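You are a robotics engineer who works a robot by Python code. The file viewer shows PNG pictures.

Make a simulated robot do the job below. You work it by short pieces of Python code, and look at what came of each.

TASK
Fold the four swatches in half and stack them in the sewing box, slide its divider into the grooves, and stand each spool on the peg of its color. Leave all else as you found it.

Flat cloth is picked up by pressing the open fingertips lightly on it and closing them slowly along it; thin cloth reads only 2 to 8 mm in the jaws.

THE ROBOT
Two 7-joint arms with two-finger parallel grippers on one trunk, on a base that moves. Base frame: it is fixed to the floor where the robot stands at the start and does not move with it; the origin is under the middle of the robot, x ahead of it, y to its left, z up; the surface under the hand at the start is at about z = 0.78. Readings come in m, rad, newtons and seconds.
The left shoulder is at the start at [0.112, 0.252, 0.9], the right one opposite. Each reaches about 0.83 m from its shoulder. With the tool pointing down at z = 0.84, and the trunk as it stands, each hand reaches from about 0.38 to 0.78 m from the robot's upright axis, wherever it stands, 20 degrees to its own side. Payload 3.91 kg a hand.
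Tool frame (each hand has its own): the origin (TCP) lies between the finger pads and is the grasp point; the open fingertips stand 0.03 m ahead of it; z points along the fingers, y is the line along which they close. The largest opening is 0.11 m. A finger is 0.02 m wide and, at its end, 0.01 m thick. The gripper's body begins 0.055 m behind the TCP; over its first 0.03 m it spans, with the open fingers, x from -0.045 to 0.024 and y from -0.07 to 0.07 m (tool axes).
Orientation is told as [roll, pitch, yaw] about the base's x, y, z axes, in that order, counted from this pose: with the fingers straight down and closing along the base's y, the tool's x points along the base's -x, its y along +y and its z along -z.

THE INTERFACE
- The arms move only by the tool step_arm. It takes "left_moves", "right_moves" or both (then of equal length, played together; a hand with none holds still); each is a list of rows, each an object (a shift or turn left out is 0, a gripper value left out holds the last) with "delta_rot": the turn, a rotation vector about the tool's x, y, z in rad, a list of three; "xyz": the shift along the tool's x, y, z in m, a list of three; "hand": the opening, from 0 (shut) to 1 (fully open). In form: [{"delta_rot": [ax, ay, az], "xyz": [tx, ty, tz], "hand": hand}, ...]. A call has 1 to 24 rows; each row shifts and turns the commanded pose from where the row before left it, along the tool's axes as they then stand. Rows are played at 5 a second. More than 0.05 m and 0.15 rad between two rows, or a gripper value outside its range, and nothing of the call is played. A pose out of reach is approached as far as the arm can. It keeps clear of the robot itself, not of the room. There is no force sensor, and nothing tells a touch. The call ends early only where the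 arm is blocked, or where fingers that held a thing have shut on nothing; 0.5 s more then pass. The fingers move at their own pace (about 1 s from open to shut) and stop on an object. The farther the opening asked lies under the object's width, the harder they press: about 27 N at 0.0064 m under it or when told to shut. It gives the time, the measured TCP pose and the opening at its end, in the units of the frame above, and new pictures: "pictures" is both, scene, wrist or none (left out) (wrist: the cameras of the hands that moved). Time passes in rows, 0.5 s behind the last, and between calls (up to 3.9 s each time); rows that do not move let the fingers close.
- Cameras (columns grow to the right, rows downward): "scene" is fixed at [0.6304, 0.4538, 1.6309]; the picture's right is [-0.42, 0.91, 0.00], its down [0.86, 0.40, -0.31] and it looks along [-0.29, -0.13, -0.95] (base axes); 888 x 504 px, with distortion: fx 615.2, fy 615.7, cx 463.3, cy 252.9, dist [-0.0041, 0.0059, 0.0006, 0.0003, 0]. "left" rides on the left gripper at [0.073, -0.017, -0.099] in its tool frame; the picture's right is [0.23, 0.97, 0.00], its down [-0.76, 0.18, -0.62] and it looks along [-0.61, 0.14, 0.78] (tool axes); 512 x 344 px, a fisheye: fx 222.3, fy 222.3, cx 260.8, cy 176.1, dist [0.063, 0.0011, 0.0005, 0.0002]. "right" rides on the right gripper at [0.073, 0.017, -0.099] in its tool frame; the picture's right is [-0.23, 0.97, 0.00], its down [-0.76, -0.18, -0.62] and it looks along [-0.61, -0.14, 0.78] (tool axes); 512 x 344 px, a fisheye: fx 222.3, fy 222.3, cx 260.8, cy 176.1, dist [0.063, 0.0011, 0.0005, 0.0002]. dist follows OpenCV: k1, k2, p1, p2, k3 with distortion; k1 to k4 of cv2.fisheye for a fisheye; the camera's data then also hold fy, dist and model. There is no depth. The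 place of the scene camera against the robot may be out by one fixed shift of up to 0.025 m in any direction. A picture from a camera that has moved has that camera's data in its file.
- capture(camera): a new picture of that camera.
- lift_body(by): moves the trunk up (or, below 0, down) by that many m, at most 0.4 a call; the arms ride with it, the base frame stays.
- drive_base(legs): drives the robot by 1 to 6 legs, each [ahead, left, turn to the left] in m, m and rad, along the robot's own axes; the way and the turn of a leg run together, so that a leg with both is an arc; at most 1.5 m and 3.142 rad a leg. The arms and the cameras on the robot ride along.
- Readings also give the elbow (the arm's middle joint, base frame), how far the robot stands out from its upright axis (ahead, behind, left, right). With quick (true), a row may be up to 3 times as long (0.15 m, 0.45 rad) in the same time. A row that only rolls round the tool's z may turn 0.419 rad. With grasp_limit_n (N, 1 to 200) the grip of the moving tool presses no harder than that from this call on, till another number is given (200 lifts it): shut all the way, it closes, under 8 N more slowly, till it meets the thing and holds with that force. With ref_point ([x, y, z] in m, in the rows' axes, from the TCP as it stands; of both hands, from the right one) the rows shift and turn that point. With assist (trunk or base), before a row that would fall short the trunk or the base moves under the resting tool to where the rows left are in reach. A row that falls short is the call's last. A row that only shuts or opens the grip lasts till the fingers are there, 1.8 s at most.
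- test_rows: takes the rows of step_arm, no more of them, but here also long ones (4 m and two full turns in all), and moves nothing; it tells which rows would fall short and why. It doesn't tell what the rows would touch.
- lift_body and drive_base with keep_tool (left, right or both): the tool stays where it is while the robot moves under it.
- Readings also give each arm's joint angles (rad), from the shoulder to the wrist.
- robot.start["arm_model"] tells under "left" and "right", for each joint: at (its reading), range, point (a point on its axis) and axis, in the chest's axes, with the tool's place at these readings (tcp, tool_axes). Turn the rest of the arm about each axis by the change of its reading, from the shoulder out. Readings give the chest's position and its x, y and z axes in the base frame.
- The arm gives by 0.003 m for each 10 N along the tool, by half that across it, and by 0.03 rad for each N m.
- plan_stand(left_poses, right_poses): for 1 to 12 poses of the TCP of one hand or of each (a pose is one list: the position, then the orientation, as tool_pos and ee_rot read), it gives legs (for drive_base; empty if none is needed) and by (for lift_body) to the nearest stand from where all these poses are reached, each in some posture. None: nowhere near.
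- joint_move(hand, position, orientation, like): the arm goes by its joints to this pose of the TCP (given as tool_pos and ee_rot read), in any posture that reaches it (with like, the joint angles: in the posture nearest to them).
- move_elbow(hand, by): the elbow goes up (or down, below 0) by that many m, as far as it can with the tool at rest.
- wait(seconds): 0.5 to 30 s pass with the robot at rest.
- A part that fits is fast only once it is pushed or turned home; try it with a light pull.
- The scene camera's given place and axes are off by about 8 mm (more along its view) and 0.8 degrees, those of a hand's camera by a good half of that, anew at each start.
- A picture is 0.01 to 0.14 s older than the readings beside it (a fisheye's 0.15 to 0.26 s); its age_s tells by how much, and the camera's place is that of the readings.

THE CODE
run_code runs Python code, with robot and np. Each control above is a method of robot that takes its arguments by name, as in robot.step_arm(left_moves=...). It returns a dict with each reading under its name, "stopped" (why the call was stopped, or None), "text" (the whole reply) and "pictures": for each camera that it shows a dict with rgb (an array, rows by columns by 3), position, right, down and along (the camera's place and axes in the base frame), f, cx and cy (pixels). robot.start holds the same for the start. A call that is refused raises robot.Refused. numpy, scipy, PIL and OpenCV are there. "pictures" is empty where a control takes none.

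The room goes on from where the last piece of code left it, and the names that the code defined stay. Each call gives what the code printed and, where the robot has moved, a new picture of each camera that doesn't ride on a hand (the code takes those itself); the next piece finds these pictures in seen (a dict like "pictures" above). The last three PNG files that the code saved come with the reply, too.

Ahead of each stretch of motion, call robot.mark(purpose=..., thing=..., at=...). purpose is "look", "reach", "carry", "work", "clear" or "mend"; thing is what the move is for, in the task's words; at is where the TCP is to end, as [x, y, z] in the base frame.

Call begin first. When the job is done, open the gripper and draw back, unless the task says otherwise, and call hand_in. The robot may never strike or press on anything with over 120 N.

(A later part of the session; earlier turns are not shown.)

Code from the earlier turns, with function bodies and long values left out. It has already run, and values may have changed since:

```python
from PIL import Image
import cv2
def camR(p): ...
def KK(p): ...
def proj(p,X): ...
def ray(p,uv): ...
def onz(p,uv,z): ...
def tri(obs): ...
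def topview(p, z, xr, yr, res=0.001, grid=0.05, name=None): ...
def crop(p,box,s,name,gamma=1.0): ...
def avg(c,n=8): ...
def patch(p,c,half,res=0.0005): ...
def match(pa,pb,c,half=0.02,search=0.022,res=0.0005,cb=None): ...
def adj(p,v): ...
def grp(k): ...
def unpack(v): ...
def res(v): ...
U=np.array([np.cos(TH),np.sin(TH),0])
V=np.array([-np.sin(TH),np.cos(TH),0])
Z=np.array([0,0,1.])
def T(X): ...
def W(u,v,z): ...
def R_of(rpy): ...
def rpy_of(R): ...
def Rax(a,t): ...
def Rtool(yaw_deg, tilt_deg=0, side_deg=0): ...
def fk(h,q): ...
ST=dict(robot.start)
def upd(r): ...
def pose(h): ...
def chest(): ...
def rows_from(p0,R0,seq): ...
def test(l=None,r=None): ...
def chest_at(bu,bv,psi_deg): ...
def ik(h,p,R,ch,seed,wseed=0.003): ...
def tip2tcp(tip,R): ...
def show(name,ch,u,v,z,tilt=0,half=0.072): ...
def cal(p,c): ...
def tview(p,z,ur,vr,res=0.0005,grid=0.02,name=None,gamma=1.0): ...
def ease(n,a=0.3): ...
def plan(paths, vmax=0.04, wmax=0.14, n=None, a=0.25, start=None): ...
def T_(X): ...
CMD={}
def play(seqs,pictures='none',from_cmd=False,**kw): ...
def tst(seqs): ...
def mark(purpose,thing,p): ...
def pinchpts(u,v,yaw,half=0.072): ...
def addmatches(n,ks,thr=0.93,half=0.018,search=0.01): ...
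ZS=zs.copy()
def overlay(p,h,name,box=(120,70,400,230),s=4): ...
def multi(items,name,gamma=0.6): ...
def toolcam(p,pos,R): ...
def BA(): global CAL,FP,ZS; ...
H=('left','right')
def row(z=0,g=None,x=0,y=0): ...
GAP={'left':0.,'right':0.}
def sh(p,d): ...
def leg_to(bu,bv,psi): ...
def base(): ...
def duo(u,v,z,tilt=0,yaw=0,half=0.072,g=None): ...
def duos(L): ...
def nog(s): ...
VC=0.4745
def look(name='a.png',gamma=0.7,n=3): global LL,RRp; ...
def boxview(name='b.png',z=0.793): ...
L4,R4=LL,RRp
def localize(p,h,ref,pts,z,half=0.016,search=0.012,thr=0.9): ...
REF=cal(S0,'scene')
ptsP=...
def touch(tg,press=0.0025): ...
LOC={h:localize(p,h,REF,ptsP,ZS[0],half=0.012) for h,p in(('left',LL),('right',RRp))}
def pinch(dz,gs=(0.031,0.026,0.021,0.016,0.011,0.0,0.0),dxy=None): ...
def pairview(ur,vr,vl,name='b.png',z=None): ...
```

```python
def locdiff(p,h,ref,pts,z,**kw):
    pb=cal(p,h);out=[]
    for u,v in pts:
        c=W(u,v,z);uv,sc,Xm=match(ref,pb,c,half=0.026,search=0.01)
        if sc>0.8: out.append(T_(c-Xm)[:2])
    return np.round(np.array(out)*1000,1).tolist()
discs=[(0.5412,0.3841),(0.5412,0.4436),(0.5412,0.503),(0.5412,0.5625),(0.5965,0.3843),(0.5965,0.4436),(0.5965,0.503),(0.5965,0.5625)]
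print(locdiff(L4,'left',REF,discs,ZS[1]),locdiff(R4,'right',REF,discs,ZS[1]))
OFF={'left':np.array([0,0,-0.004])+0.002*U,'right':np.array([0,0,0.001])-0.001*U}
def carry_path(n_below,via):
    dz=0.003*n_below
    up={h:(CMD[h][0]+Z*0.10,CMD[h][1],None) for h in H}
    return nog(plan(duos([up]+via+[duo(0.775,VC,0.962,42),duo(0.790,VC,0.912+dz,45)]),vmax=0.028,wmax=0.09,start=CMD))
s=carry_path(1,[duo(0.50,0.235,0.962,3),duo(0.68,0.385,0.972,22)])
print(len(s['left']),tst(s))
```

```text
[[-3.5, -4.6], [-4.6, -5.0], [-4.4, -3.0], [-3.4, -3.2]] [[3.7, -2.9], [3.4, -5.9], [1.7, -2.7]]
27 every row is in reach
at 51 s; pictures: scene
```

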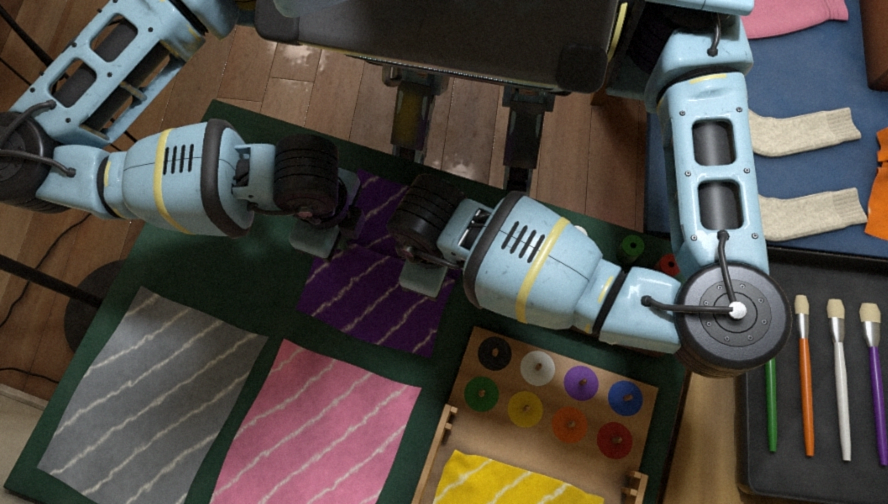

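```python
OFF={'left':np.array([0,0,-0.004])+0.0035*U,'right':np.array([0,0,0.001])-0.0025*U}
def carry_path(n_below,via,up=0.10,vmax=0.033,wmax=0.1):
    dz=0.003*n_below
    first=[{h:(CMD[h][0]+Z*up,CMD[h][1],None) for h in H}] if up else []
    return nog(plan(duos(first+via+[duo(0.775,VC,0.962,42),duo(0.790,VC,0.914+dz,45)]),vmax=vmax,wmax=wmax,start=CMD))
s=carry_path(1,[duo(0.50,0.235,0.962,3),duo(0.68,0.385,0.972,22)])
print(len(s['left']),tst(s))
mark('carry','purple swatch',duo(0.684,VC,0.807,30)['left'][0])
r=play(s,from_cmd=True)
look()
```

```text
23 every row is in reach
left rows 23 at [0.7724 0.5462 0.9347] err mm [ 0.1 -0.3  0.5] rot [ 0.003  0.001 -0.003] gap 0.0023 q [2.187, 0.846, -1.566, 1.693, 1.033, -1.031, -0.712]
right rows 23 at [0.7662 0.4018 0.9396] err mm [-0.1 -0.7  0.4] rot [0.003 0.004 0.002] gap 0.0022 q [2.26, -0.206, -1.66, 1.051, 0.946, -1.407, -0.101]
at 58 s; pictures: scene, a.png
```

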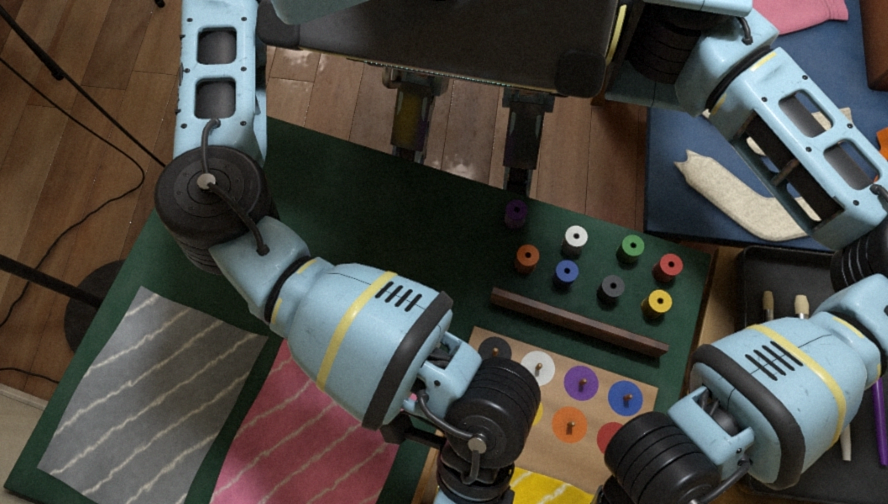

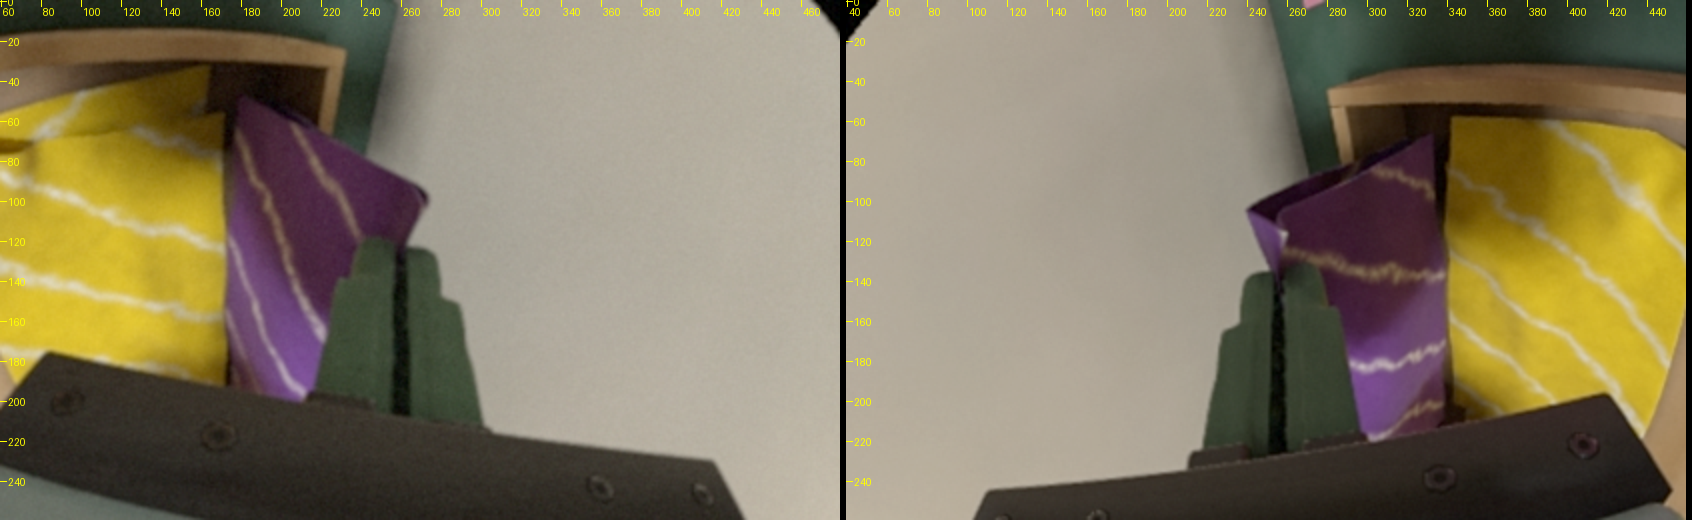

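```python
for z in(0.795,0.805,0.815):
    print(z,T(onz(cal(RRp,'right'),[(332.5,66.5)],z)).tolist(),T(onz(cal(LL,'left'),[(179.5,47)],z)).tolist())
def lay_path(n_below,uend=0.684):
    dz=0.003*n_below
    return nog(plan(duos([duo(0.793,VC,0.898+dz,46),duo(0.774,VC,0.882+dz,44),duo(0.744,VC,0.856+dz,38),duo(0.712,VC,0.828+dz,33),duo(uend,VC,0.803+dz*1.3,30)]),vmax=0.014,wmax=0.05,start=CMD))
s=lay_path(1);print(tst(s))
r=play(s,from_cmd=True)
look()
```

```text
0.795 [[0.7992, 0.3818, 0.795]] [[0.7987, 0.5776, 0.795]]
0.805 [[0.7936, 0.3791, 0.805]] [[0.7935, 0.5793, 0.805]]
0.815 [[0.788, 0.3764, 0.815]] [[0.7884, 0.581, 0.815]]
every row is in reach
left rows 13 at [0.6726 0.5462 0.8296] err mm [ 0.1 -0.3  0.7] rot [ 0.    -0.001 -0.   ] gap 0.0023 q [2.072, 0.979, -1.653, 1.934, 1.058, -1.114, -0.623]
right rows 13 at [0.6651 0.4028 0.8338] err mm [-1.4  0.3 -0.1] rot [ 0.    -0.    -0.002] gap 0.0022 q [2.098, -0.182, -1.681, 1.286, 1.03, -1.492, 0.087]
at 61 s; pictures: scene, a.png
```

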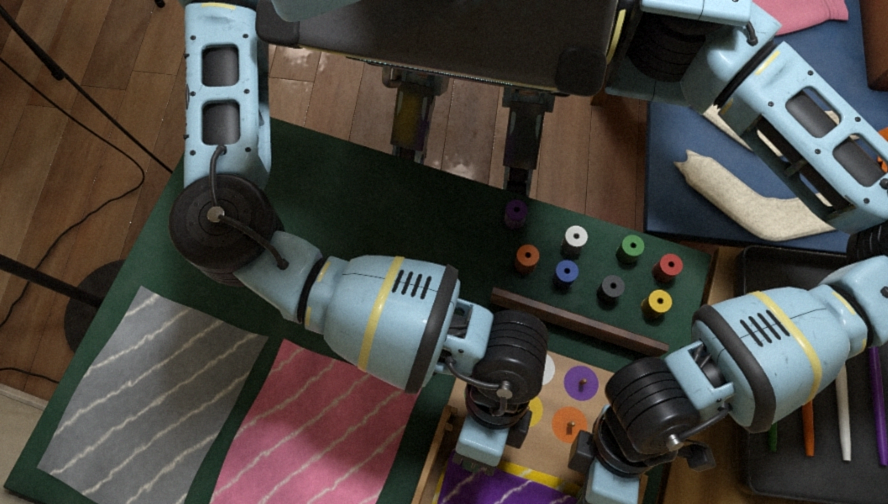

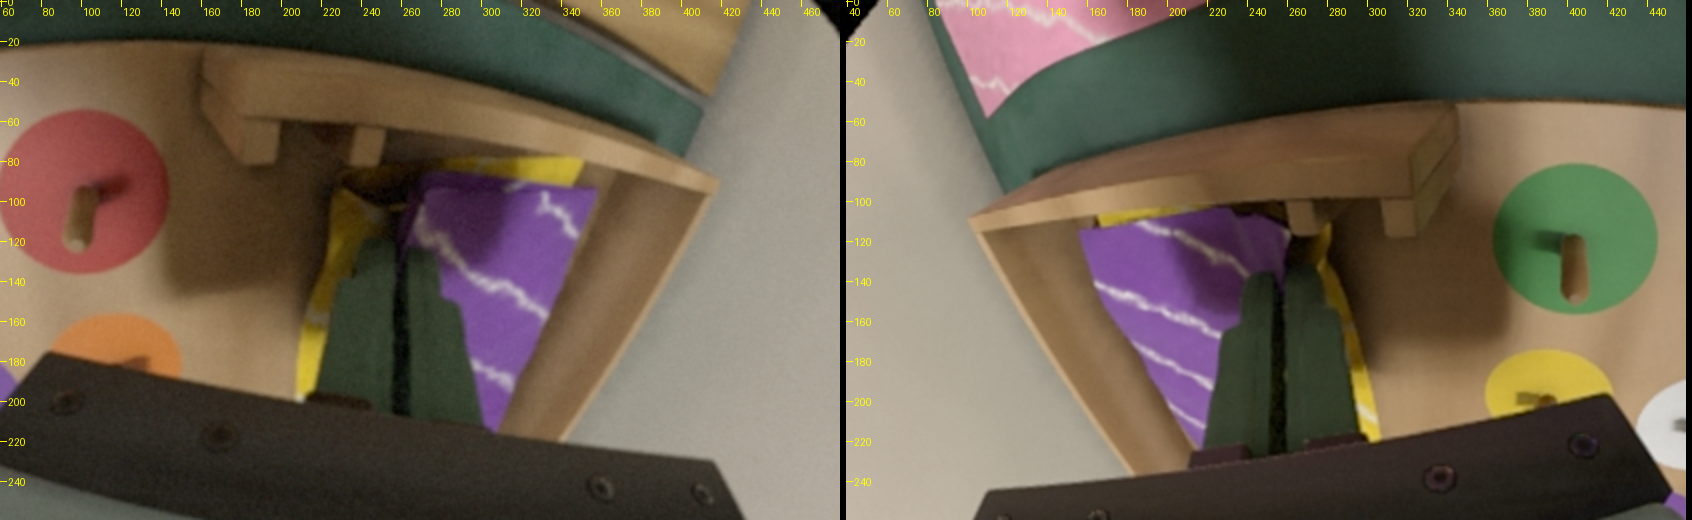

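```python
def release(n_below,thing,uend=0.684,gend=0.036):
    z=0.803+0.003*n_below*1.3
    mark('clear',thing,duo(0.655,VC,0.888,12)['left'][0])
    s0=duos([duo(uend-0.001,VC,z+0.003,30,g=0.014/0.11),duo(uend-0.003,VC,z+0.007,30,g=0.02/0.11)])
    s1=plan(duos([duo(uend-0.017,VC,z+0.032,28),duo(0.655,VC,0.888+0.003*n_below,12)]),vmax=0.02,wmax=0.08,start={h:s0[h][-1][:2] for h in H})
    s={h:s0[h]+[(p,R,g) for (p,R,_),g in zip(s1[h],np.linspace(0.02,gend,len(s1[h]))/0.11)] for h in H}
    return play(s,from_cmd=True)
r=release(1,'purple swatch',gend=0.038)
look();boxview(z=0.796)
```

```text
left rows 7 at [0.6523 0.5461 0.9169] err mm [ 0.  -0.4  0.6] rot [ 0.002 -0.003  0.002] gap 0.0377 q [2.269, 0.901, -1.583, 1.794, 1.517, -1.485, -0.808]
right rows 7 at [0.6452 0.4027 0.922 ] err mm [-1.1  0.2  0.7] rot [ 0.005  0.002 -0.002] gap 0.038 q [2.18, -0.195, -1.429, 1.148, 1.34, -1.681, -0.113]
at 63 s; pictures: scene, a.png, b.png
```

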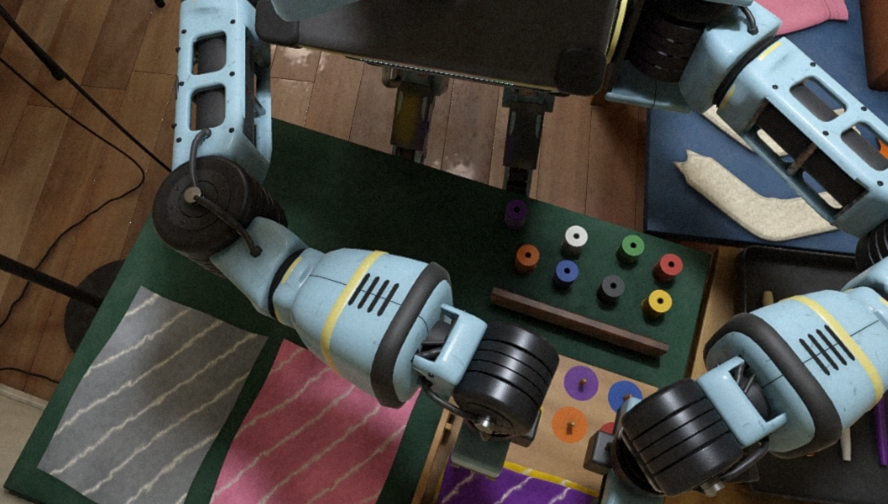

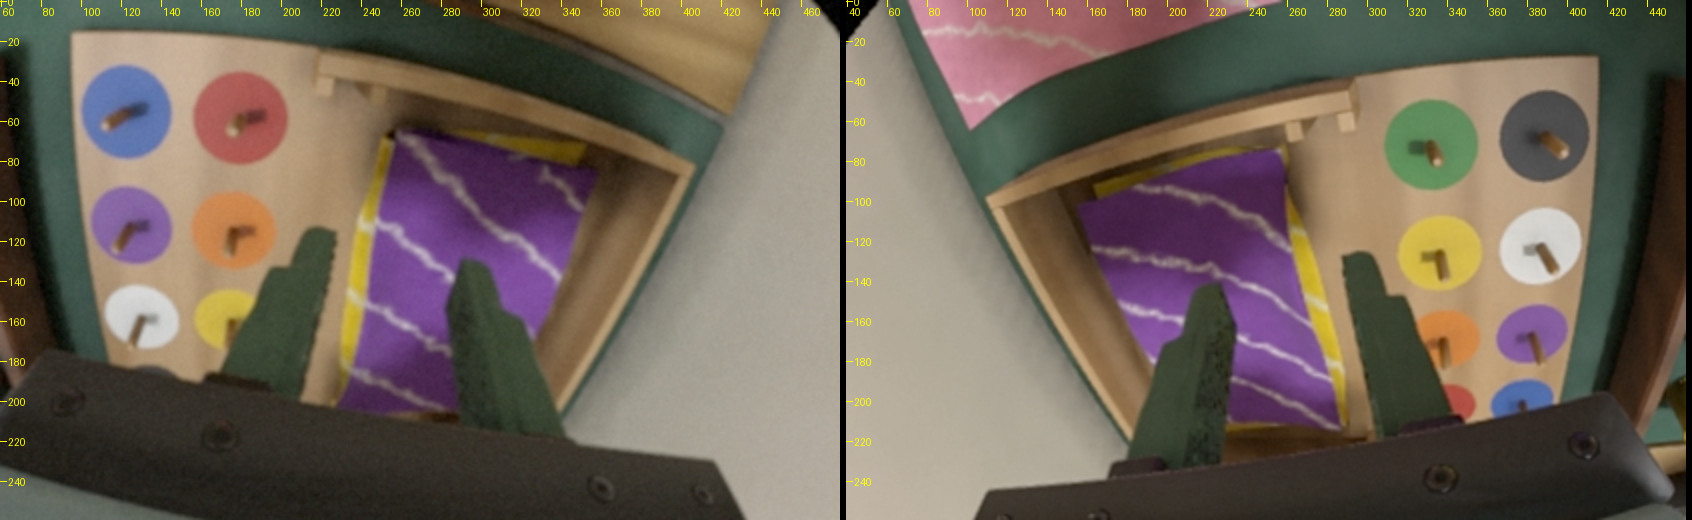

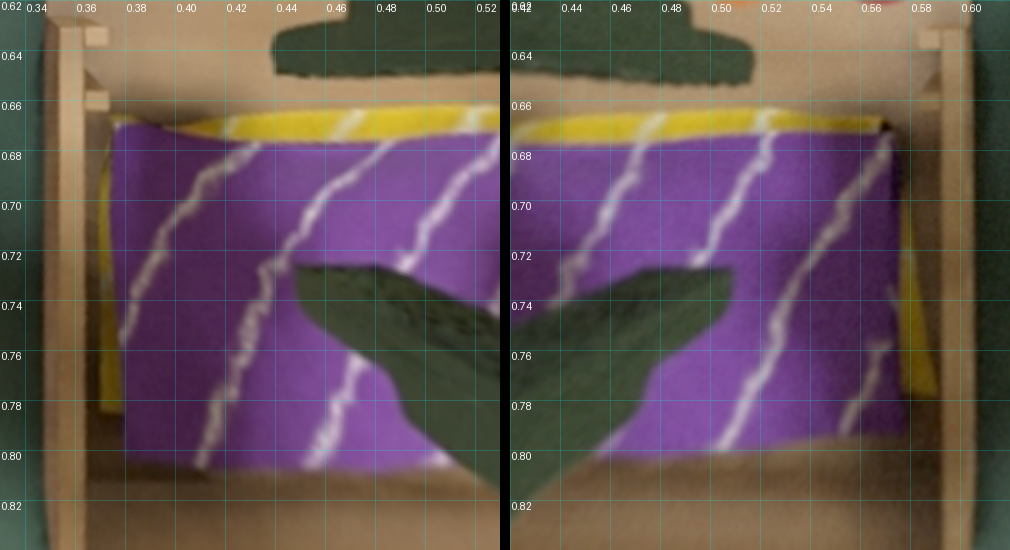

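```python
G0=0.038/0.11
s=plan(duos([duo(0.70,0.30,0.888,3,g=G0),duo(0.746,0.2045,0.812,0,-0.2,g=G0)]),vmax=0.035,wmax=0.1,start=CMD)
full={h:s[h]+[d[h] for d in[duo(0.746,0.204,0.781),duo(0.746,0.204,0.88),duo(0.74,0.22,0.965,12),duo(0.755,0.38,0.972,32),duo(0.775,VC,0.962,42)]] for h in H}
t=tst(full);print(len(s['left']),t)
if t.startswith('every'):
    mark('reach','pink swatch',duo(0.746,0.204,0.783)['left'][0])
    r=play(s,from_cmd=True);look(n=4)
```

```text
10 every row is in reach
left rows 10 at [0.7497 0.2761 0.8379] err mm [-0.  -0.4 -0.1] rot [-0.     0.003  0.   ] gap 0.0377 q [2.121, -0.03, -1.614, 0.88, 1.583, -1.524, -0.799]
right rows 10 at [0.7425 0.1322 0.8426] err mm [-0.7 -0.3 -0.4] rot [ 0.    -0.002 -0.002] gap 0.038 q [2.007, 0.48, -1.412, 1.415, 1.433, -1.644, -0.508]
at 65 s; pictures: scene, a.png
```

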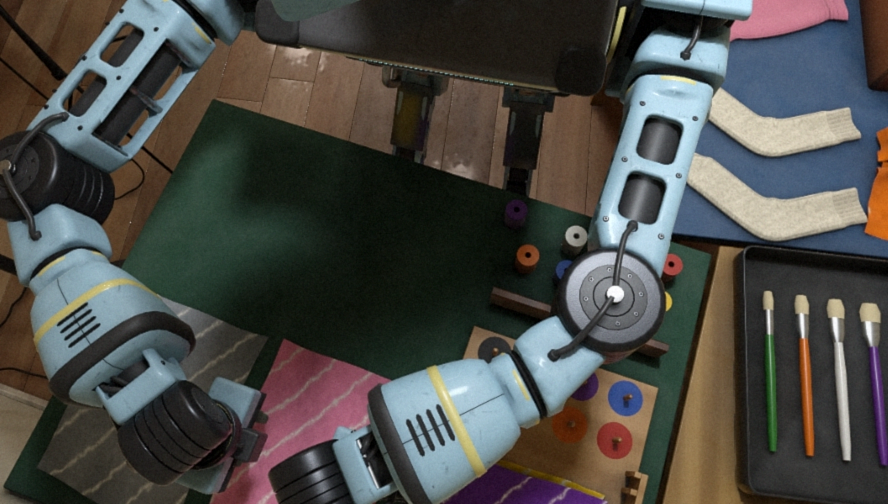

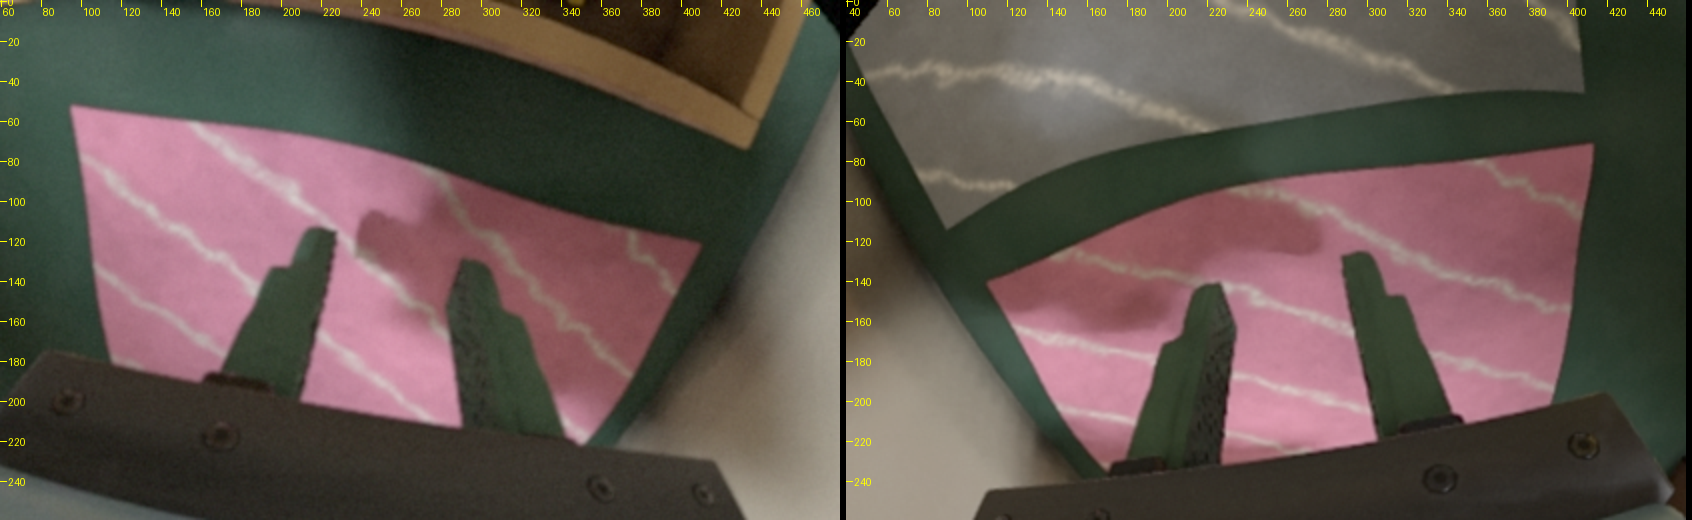

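```python
def subcorner(p,uv,ch):
    im=p['rgb'].astype(np.float32)
    g={'red':im[...,0]-0.5*im[...,1],'lum':im[...,0]+im[...,2]}[ch]
    c=cv2.cornerSubPix(g,np.array([[uv]],np.float32),(5,5),(1,1),(3,40,0.01));return c[0,0]
def from_corners(p,h,uvs,ch='red',Lk=0.257):
    pc=cal(p,h);uv=np.array([subcorner(p,x,ch) for x in uvs]);z=ZS[0]
    for i in range(4):
        C=onz(pc,uv,z);d=np.linalg.norm(C[1]-C[0]);hgt=pc['position'][2]-z;z=pc['position'][2]-hgt*Lk/d
    C=onz(pc,uv,z);e=(C[1]-C[0])/Lk;n=np.cross(Z,e)
    tgt=C.mean(0)+e*0.002+n*(-0.030 if h=='left' else 0.025)
    tip=CMD[h][0]+0.03*CMD[h][1][:,2]
    print(h,uv.round(1).tolist(),'corners',T(C).tolist(),'yaw',round(np.degrees(np.arctan2(e@V,e@U)),1),'target-tip mm',(T_(tgt-tip)*1000).round(1))
    return tgt-tip
D={'left':from_corners(LL,'left',[(95,52),(409,121)]),'right':from_corners(RRp,'right',[(413,71),(109.5,140.5)])}
ptsK=[(0.615,0.108),(0.618,0.133),(0.618,0.183),(0.618,0.235),(0.618,0.289),(0.615,0.307),(0.662,0.108),(0.752,0.101),(0.825,0.105),(0.668,0.304),(0.752,0.302),(0.62,0.087),(0.675,0.082),(0.757,0.077),(0.621,0.065),(0.835,0.072)]
LOC={h:localize(p,h,REF,ptsK,ZS[0],half=0.012) for h,p in(('left',LL),('right',RRp))}
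```

```text
left [[94.80000305175781, 52.400001525878906], [410.3999938964844, 121.80000305175781]] corners [[0.6188, 0.3076, 0.7798], [0.8758, 0.307, 0.7798]] yaw -0.1 target-tip mm [ -0.5   0.8 -28.2]
right [[413.1000061035156, 71.30000305175781], [109.69999694824219, 140.89999389648438]] corners [[0.6175, 0.1068, 0.7853], [0.8745, 0.1062, 0.7853]] yaw -0.2 target-tip mm [  4.8  -1.  -27.7]
left n 4 res [0.4 0.3 0.5 0.6] true tip [0.7471 0.2749 0.813 ] true-told mm [-2.5 -1.2  5.1] rot [-0.001  0.002  0.001]
right n 11 res [1.  0.2 0.3 0.6 0.3 0.1 0.7 0.6 0.7 3.3 0.5] true tip [0.7407 0.1311 0.8118] true-told mm [-1.9 -1.2 -0.8] rot [0.001 0.002 0.   ]
at 65 s; pictures: none, as the robot has not moved
```

```python
def touch_d(D,press=0.0025):
    s={}
    for h in H:
        d=D[h];p0,R0=CMD[h];dz=d[2];dxy=d*np.array([1,1,0])
        zs_=[dz*0.3,dz*0.65,dz+0.004,dz+0.001,dz-press*0.5,dz-press];fr=[0.4,0.8,1,1,1,1]
        s[h]=[(p0+dxy*f+Z*z,R0,None) for f,z in zip(fr,zs_)]
    return play(s,from_cmd=True)
r=touch_d(D)
look()
```

```text
left rows 6 at [0.7491 0.2773 0.8088] err mm [-0.1  0.   1.5] rot [0. 0. 0.] gap 0.0377 q [2.072, -0.031, -1.627, 0.873, 1.55, -1.484, -0.803]
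right rows 6 at [0.7471 0.1315 0.8155] err mm [-1.  -0.   2.7] rot [ 0.    -0.002 -0.004] gap 0.0378 q [1.963, 0.471, -1.422, 1.382, 1.398, -1.602, -0.532]
at 67 s; pictures: scene, a.png
```

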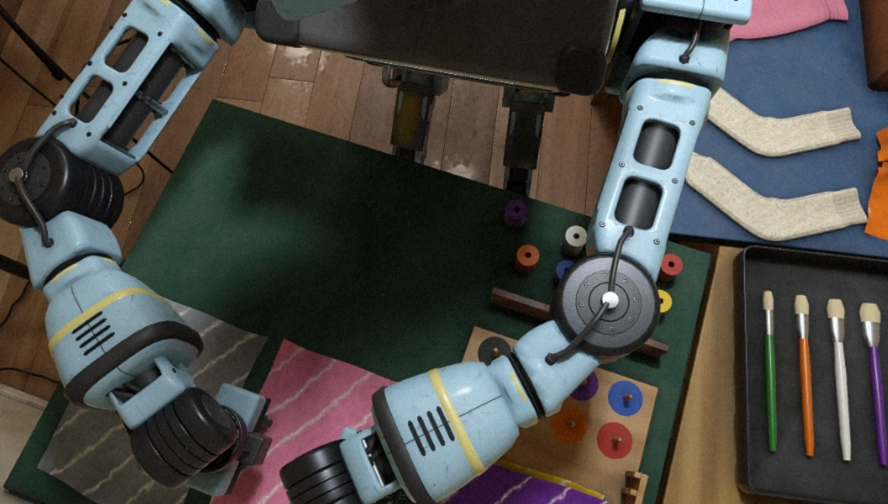

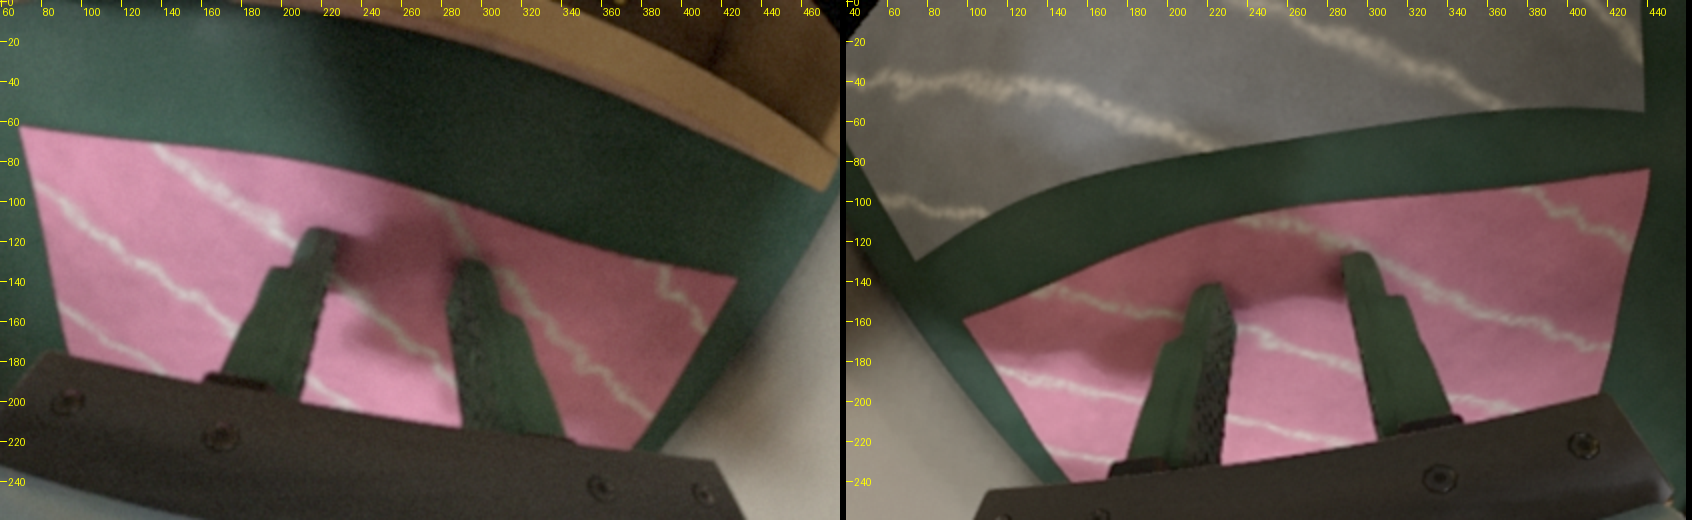

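```python
mark('work','pink swatch',CMD['left'][0])
pinch({'left':-0.0011,'right':0.0})
look()
print(T(onz(cal(LL,'left'),[subcorner(LL,(87,61),'red'),subcorner(LL,(416,133),'red')],0.7795)),T(onz(cal(RRp,'right'),[subcorner(RRp,(423,87),'red'),subcorner(RRp,(110,154),'red')],0.7853)))
```

```text
left None [0.7485 0.2769 0.8086] give [-0.8 -0.4  2.4] 0.0025
right None [0.7472 0.1318 0.8155] give [-0.8  0.3  2.7] 0.0025
[[0.6322 0.3072 0.7795]
 [0.8629 0.3056 0.7795]] [[0.6323 0.1075 0.7853]
 [0.86   0.106  0.7853]]
at 74 s; pictures: scene, a.png
```

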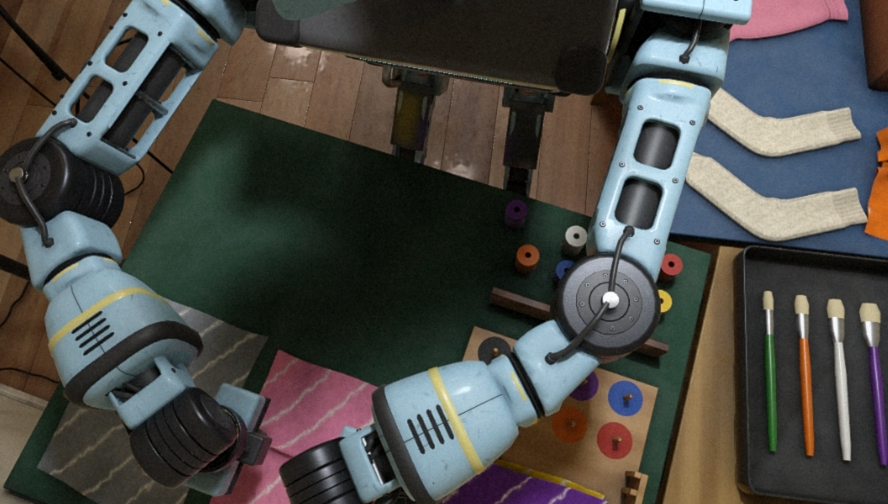

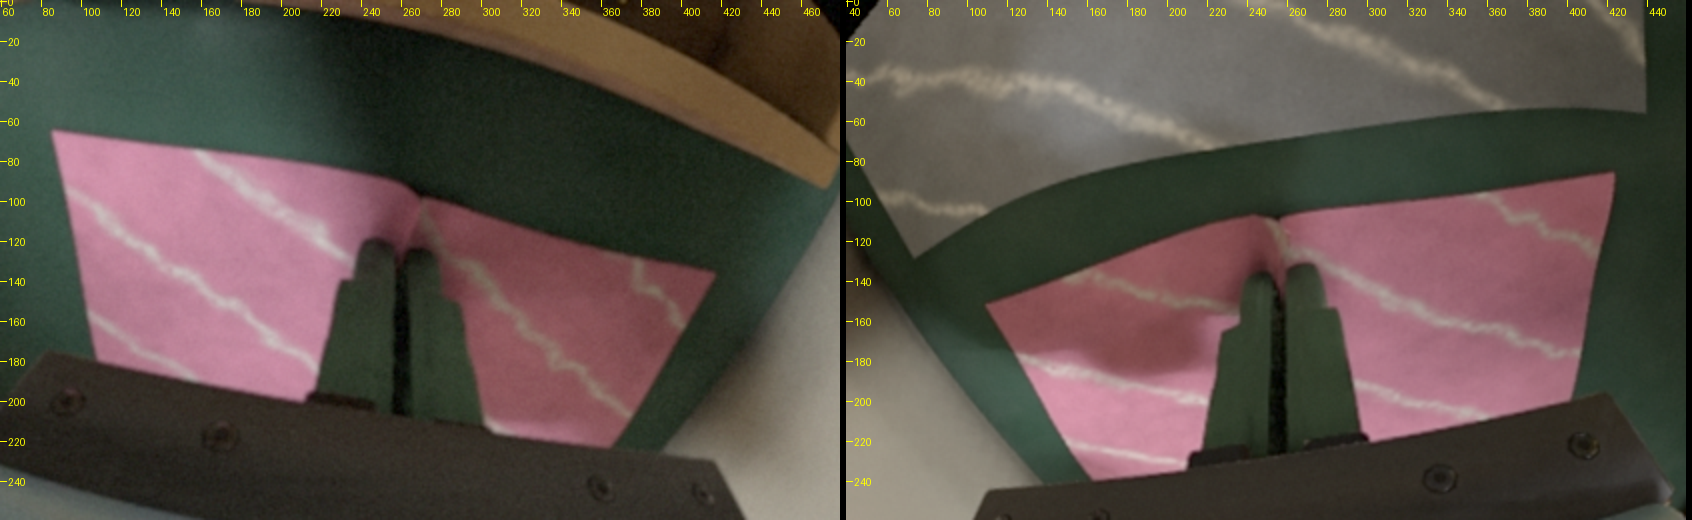

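```python
s=carry_path(2,[duo(0.742,0.222,0.965,12),duo(0.755,0.38,0.974,32)],vmax=0.03)
t=tst(s);print(len(s['left']),t)
if t.startswith('every'):
    mark('carry','pink swatch',duo(0.684,VC,0.811,30)['left'][0])
    r=play(s,from_cmd=True);look()
```

```text
22 every row is in reach
left rows 22 at [0.7719 0.5461 0.9377] err mm [-0.4 -0.4  0.5] rot [ 0.003  0.004 -0.003] gap 0.0023 q [2.22, 0.845, -1.613, 1.691, 1.051, -1.014, -0.698]
right rows 22 at [0.7656 0.4027 0.943 ] err mm [-0.7  0.2  0.8] rot [ 0.002  0.006 -0.002] gap 0.0025 q [2.231, -0.211, -1.613, 1.042, 0.901, -1.435, -0.12]
at 80 s; pictures: scene, a.png
```

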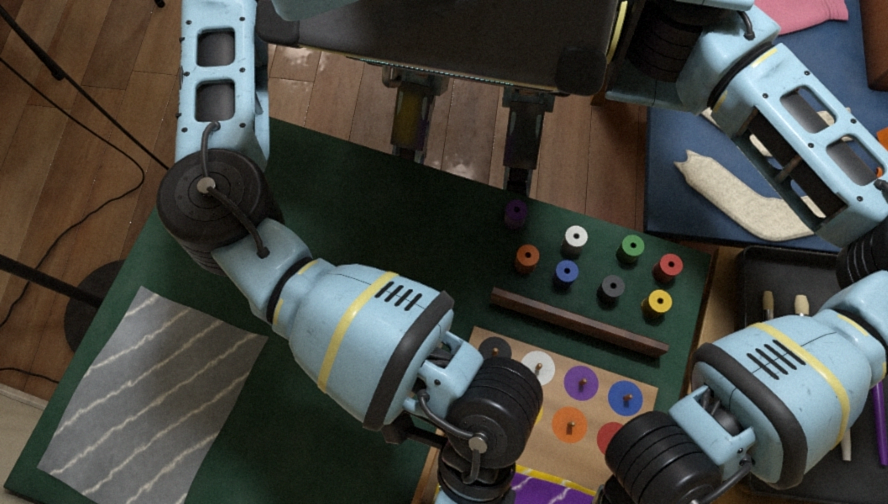

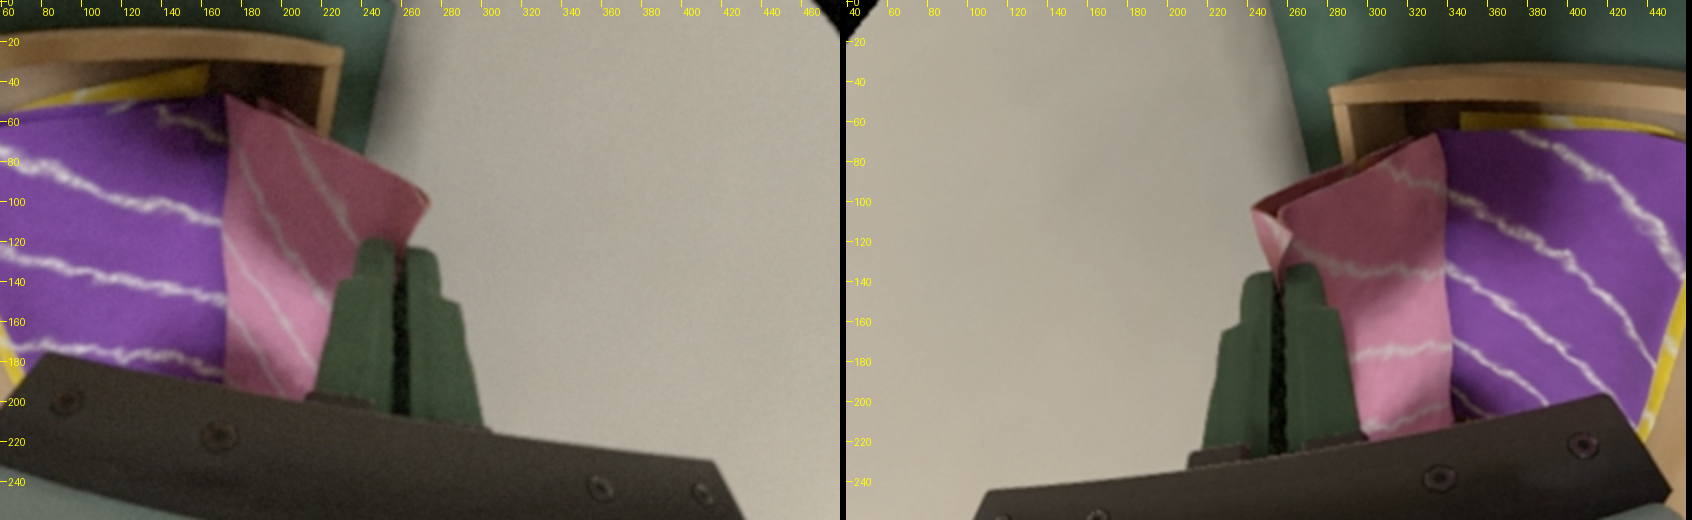

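```python
s=lay_path(2,0.687);print(tst(s))
r=play(s,from_cmd=True)
look()
```

```text
every row is in reach
left rows 12 at [0.6754 0.5471 0.8337] err mm [-0.1  0.6  0.9] rot [ 0.004  0.    -0.   ] gap 0.0023 q [2.124, 0.972, -1.705, 1.923, 1.082, -1.1, -0.62]
right rows 12 at [0.6681 0.4027 0.8383] err mm [-1.4  0.2  0.5] rot [-0.003 -0.001  0.002] gap 0.0025 q [2.063, -0.178, -1.62, 1.278, 0.977, -1.536, 0.047]
at 83 s; pictures: scene, a.png
```

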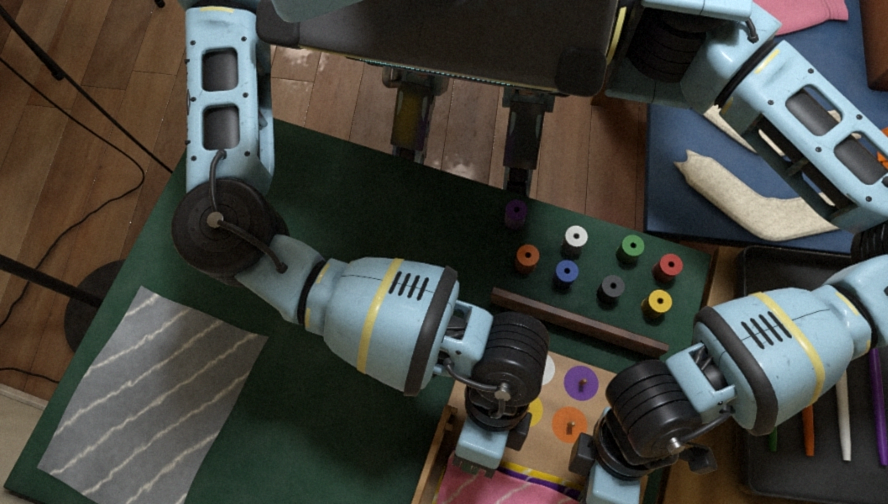

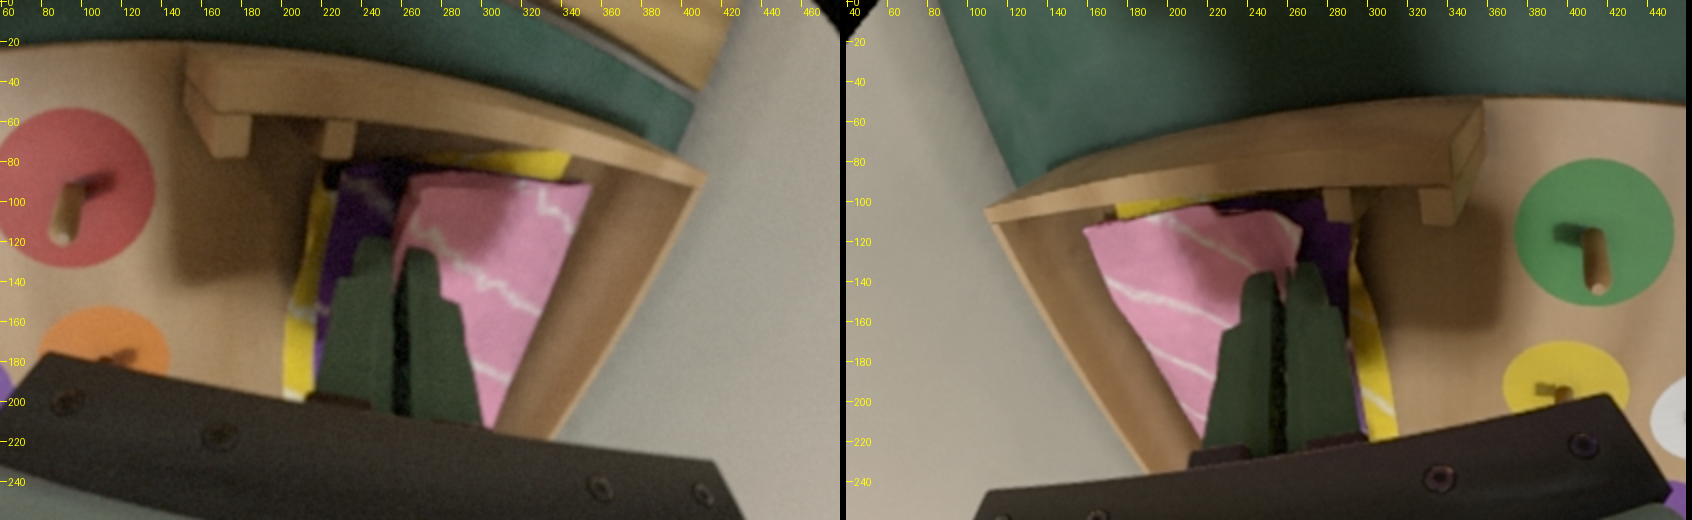

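```python
r=release(2,'pink swatch',uend=0.687,gend=0.038)
look();boxview(z=0.80)
ch=chest_at(0.135,0.08,-6);show('grey',ch,0.747,-0.02,0.783);show('grey up',ch,0.747,-0.02,0.965,10)
```

```text
left rows 7 at [0.6519 0.5461 0.9201] err mm [-0.4 -0.4  0.8] rot [ 0.002 -0.001  0.001] gap 0.0384 q [2.313, 0.899, -1.635, 1.792, 1.543, -1.461, -0.81]
right rows 7 at [0.645  0.4023 0.925 ] err mm [-1.2 -0.2  0.7] rot [0.001 0.002 0.005] gap 0.0374 q [2.157, -0.201, -1.391, 1.147, 1.3, -1.714, -0.127]
grey left [ 2.12  0.14 -1.67  1.11  1.59 -1.47 -0.5 ] err 0.0000 elbow [0.57 0.31 1.03] d 0.576
grey right [ 2.12  0.3  -1.67  1.16  1.59 -1.46 -0.81] err 0.0000 elbow [ 0.51 -0.28  1.04] d 0.568
grey up left [ 2.46  0.18 -1.64  1.23  1.7  -1.59 -0.42] err 0.0000 elbow [0.56 0.32 1.15] d 0.557
grey up right [ 2.44  0.36 -1.62  1.3   1.69 -1.58 -0.73] err 0.0000 elbow [ 0.49 -0.3   1.14] d 0.545
at 84 s; pictures: scene, a.png, b.png
```

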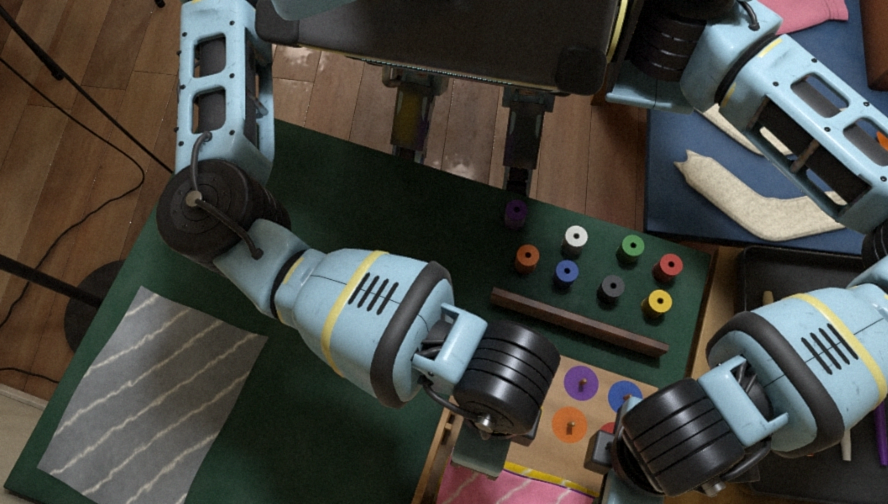

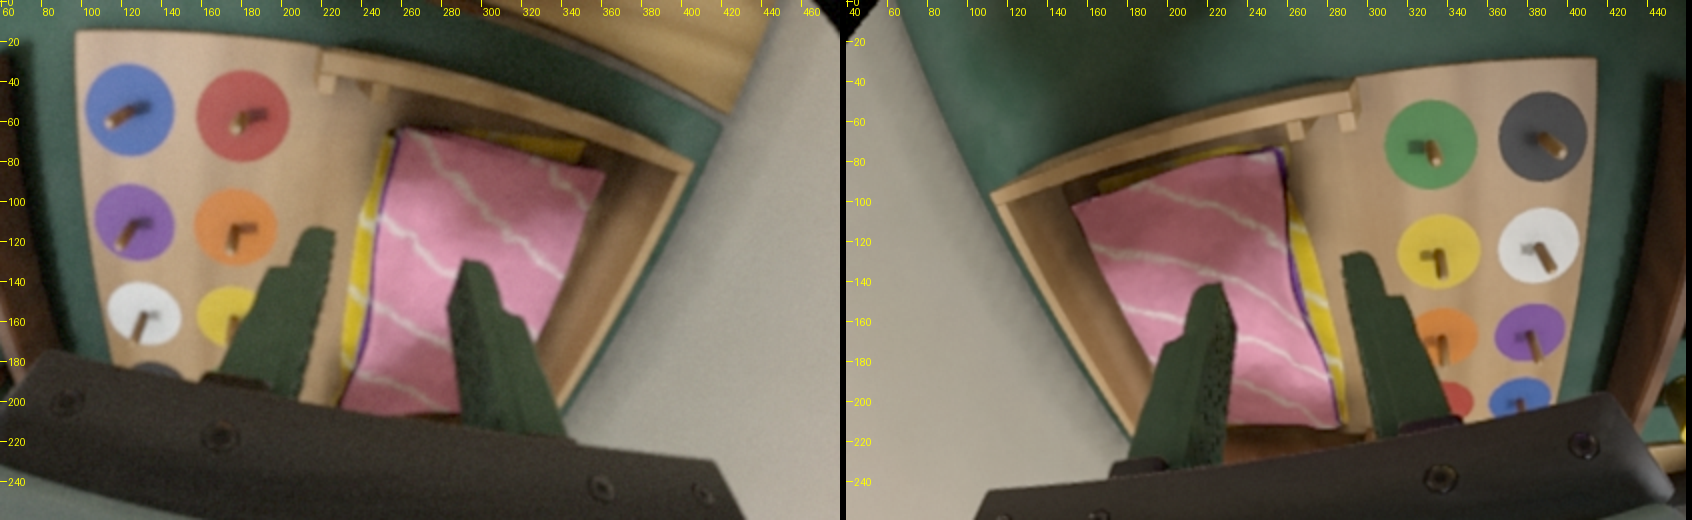

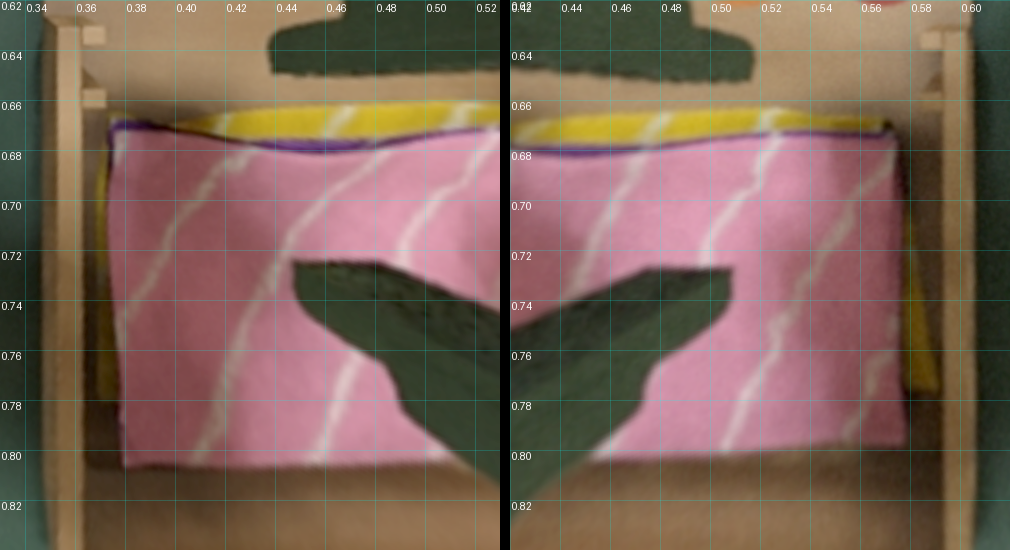

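```python
L5,R5=LL,RRp
mark('reach','grey swatch',duo(0.746,-0.02,0.783,0,-2.1)['left'][0])
r=upd(robot.drive_base(legs=[leg_to(0.135,0.085,-6)]));print(r['stopped'],base(),[T(pose(h)[0]) for h in H])
G0=0.038/0.11
s=plan(duos([duo(0.742,-0.005,0.835,1,-2.1,g=G0),duo(0.747,-0.021,0.812,0,-2.1,g=G0)]),vmax=0.035,wmax=0.1)
full={h:s[h]+[d[h] for d in[duo(0.747,-0.021,0.781,0,-2.1),duo(0.747,-0.021,0.88,0,-2.1),duo(0.735,0.0,0.965,10,-5)]] for h in H}
t=tst(full);print(len(s['left']),t)
if t.startswith('every'):
    r=play(s);look(n=4)
```

```text
stopped in leg 1: the robot was blocked (the scanner: something stands in the base's way); the commanded pose is now the measured one [ 0.137  0.101 -3.5  ] [array([0.7134, 0.3329, 0.9201]), array([0.6778, 0.1933, 0.9252])]
11 every row is in reach
left rows 11 at [0.7525 0.051  0.8378] err mm [-0.6  0.1 -0.2] rot [ 0.002  0.005 -0.006] gap 0.0384 q [2.124, -0.019, -1.646, 0.904, 1.607, -1.506, -0.627]
right rows 11 at [ 0.7418 -0.0934  0.8428] err mm [-0.1 -0.4 -0.2] rot [ 0.    -0.005  0.002] gap 0.0374 q [1.969, 0.428, -1.347, 1.295, 1.374, -1.667, -0.759]
at 92 s; pictures: scene, a.png
```

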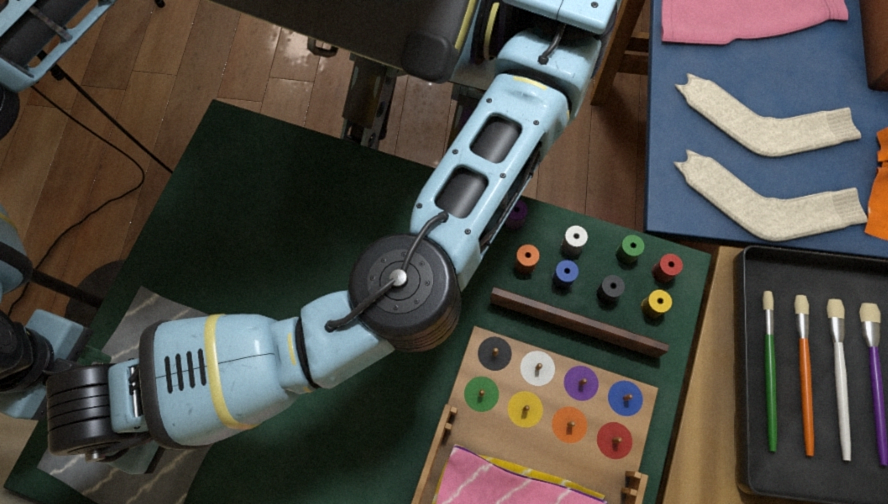

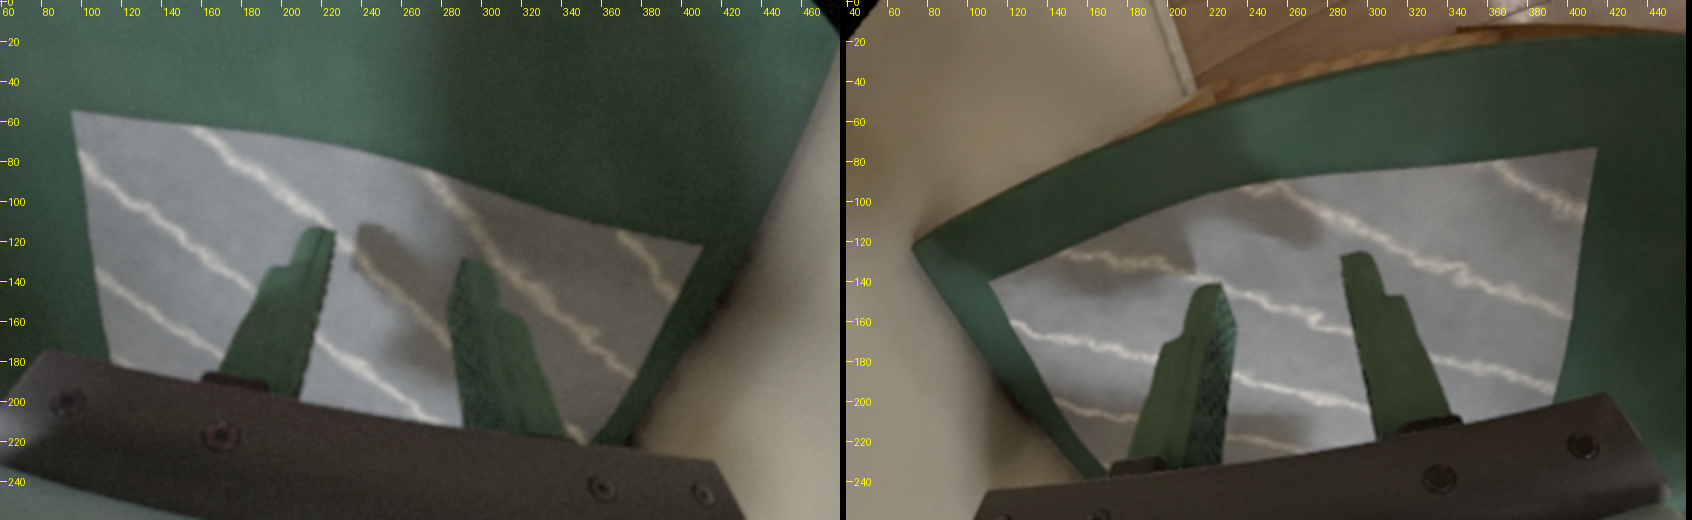

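```python
D={'left':from_corners(LL,'left',[(95,54.5),(411,122.5)],'lum'),'right':from_corners(RRp,'right',[(414.5,73),(110.5,140)],'lum')}
assert all(np.abs(D[h][:2]).max()<0.012 and -0.035<D[h][2]<-0.022 for h in H)
D['left'][2]-=0.0008
r=touch_d(D)
look()
```

```text
left [[95.0999984741211, 54.79999923706055], [411.20001220703125, 122.4000015258789]] corners [[0.6231, 0.0859, 0.7802], [0.88, 0.0768, 0.7802]] yaw -2.0 target-tip mm [ -0.7   0.3 -27.8]
right [[415.29998779296875, 73.30000305175781], [111.0999984741211, 140.5]] corners [[0.6149, -0.1135, 0.7856], [0.8717, -0.1229, 0.7856]] yaw -2.1 target-tip mm [  4.3  -0.3 -27.4]
left rows 6 at [0.7523 0.0513 0.8086] err mm [-0.1  0.1  1.7] rot [ 0.002  0.002 -0.006] gap 0.0384 q [2.075, -0.024, -1.656, 0.89, 1.573, -1.466, -0.632]
right rows 6 at [ 0.7461 -0.0933  0.8154] err mm [-0.1 -0.1  2.3] rot [-0.002 -0.004  0.002] gap 0.0373 q [1.929, 0.408, -1.36, 1.251, 1.344, -1.627, -0.784]
at 94 s; pictures: scene, a.png
```

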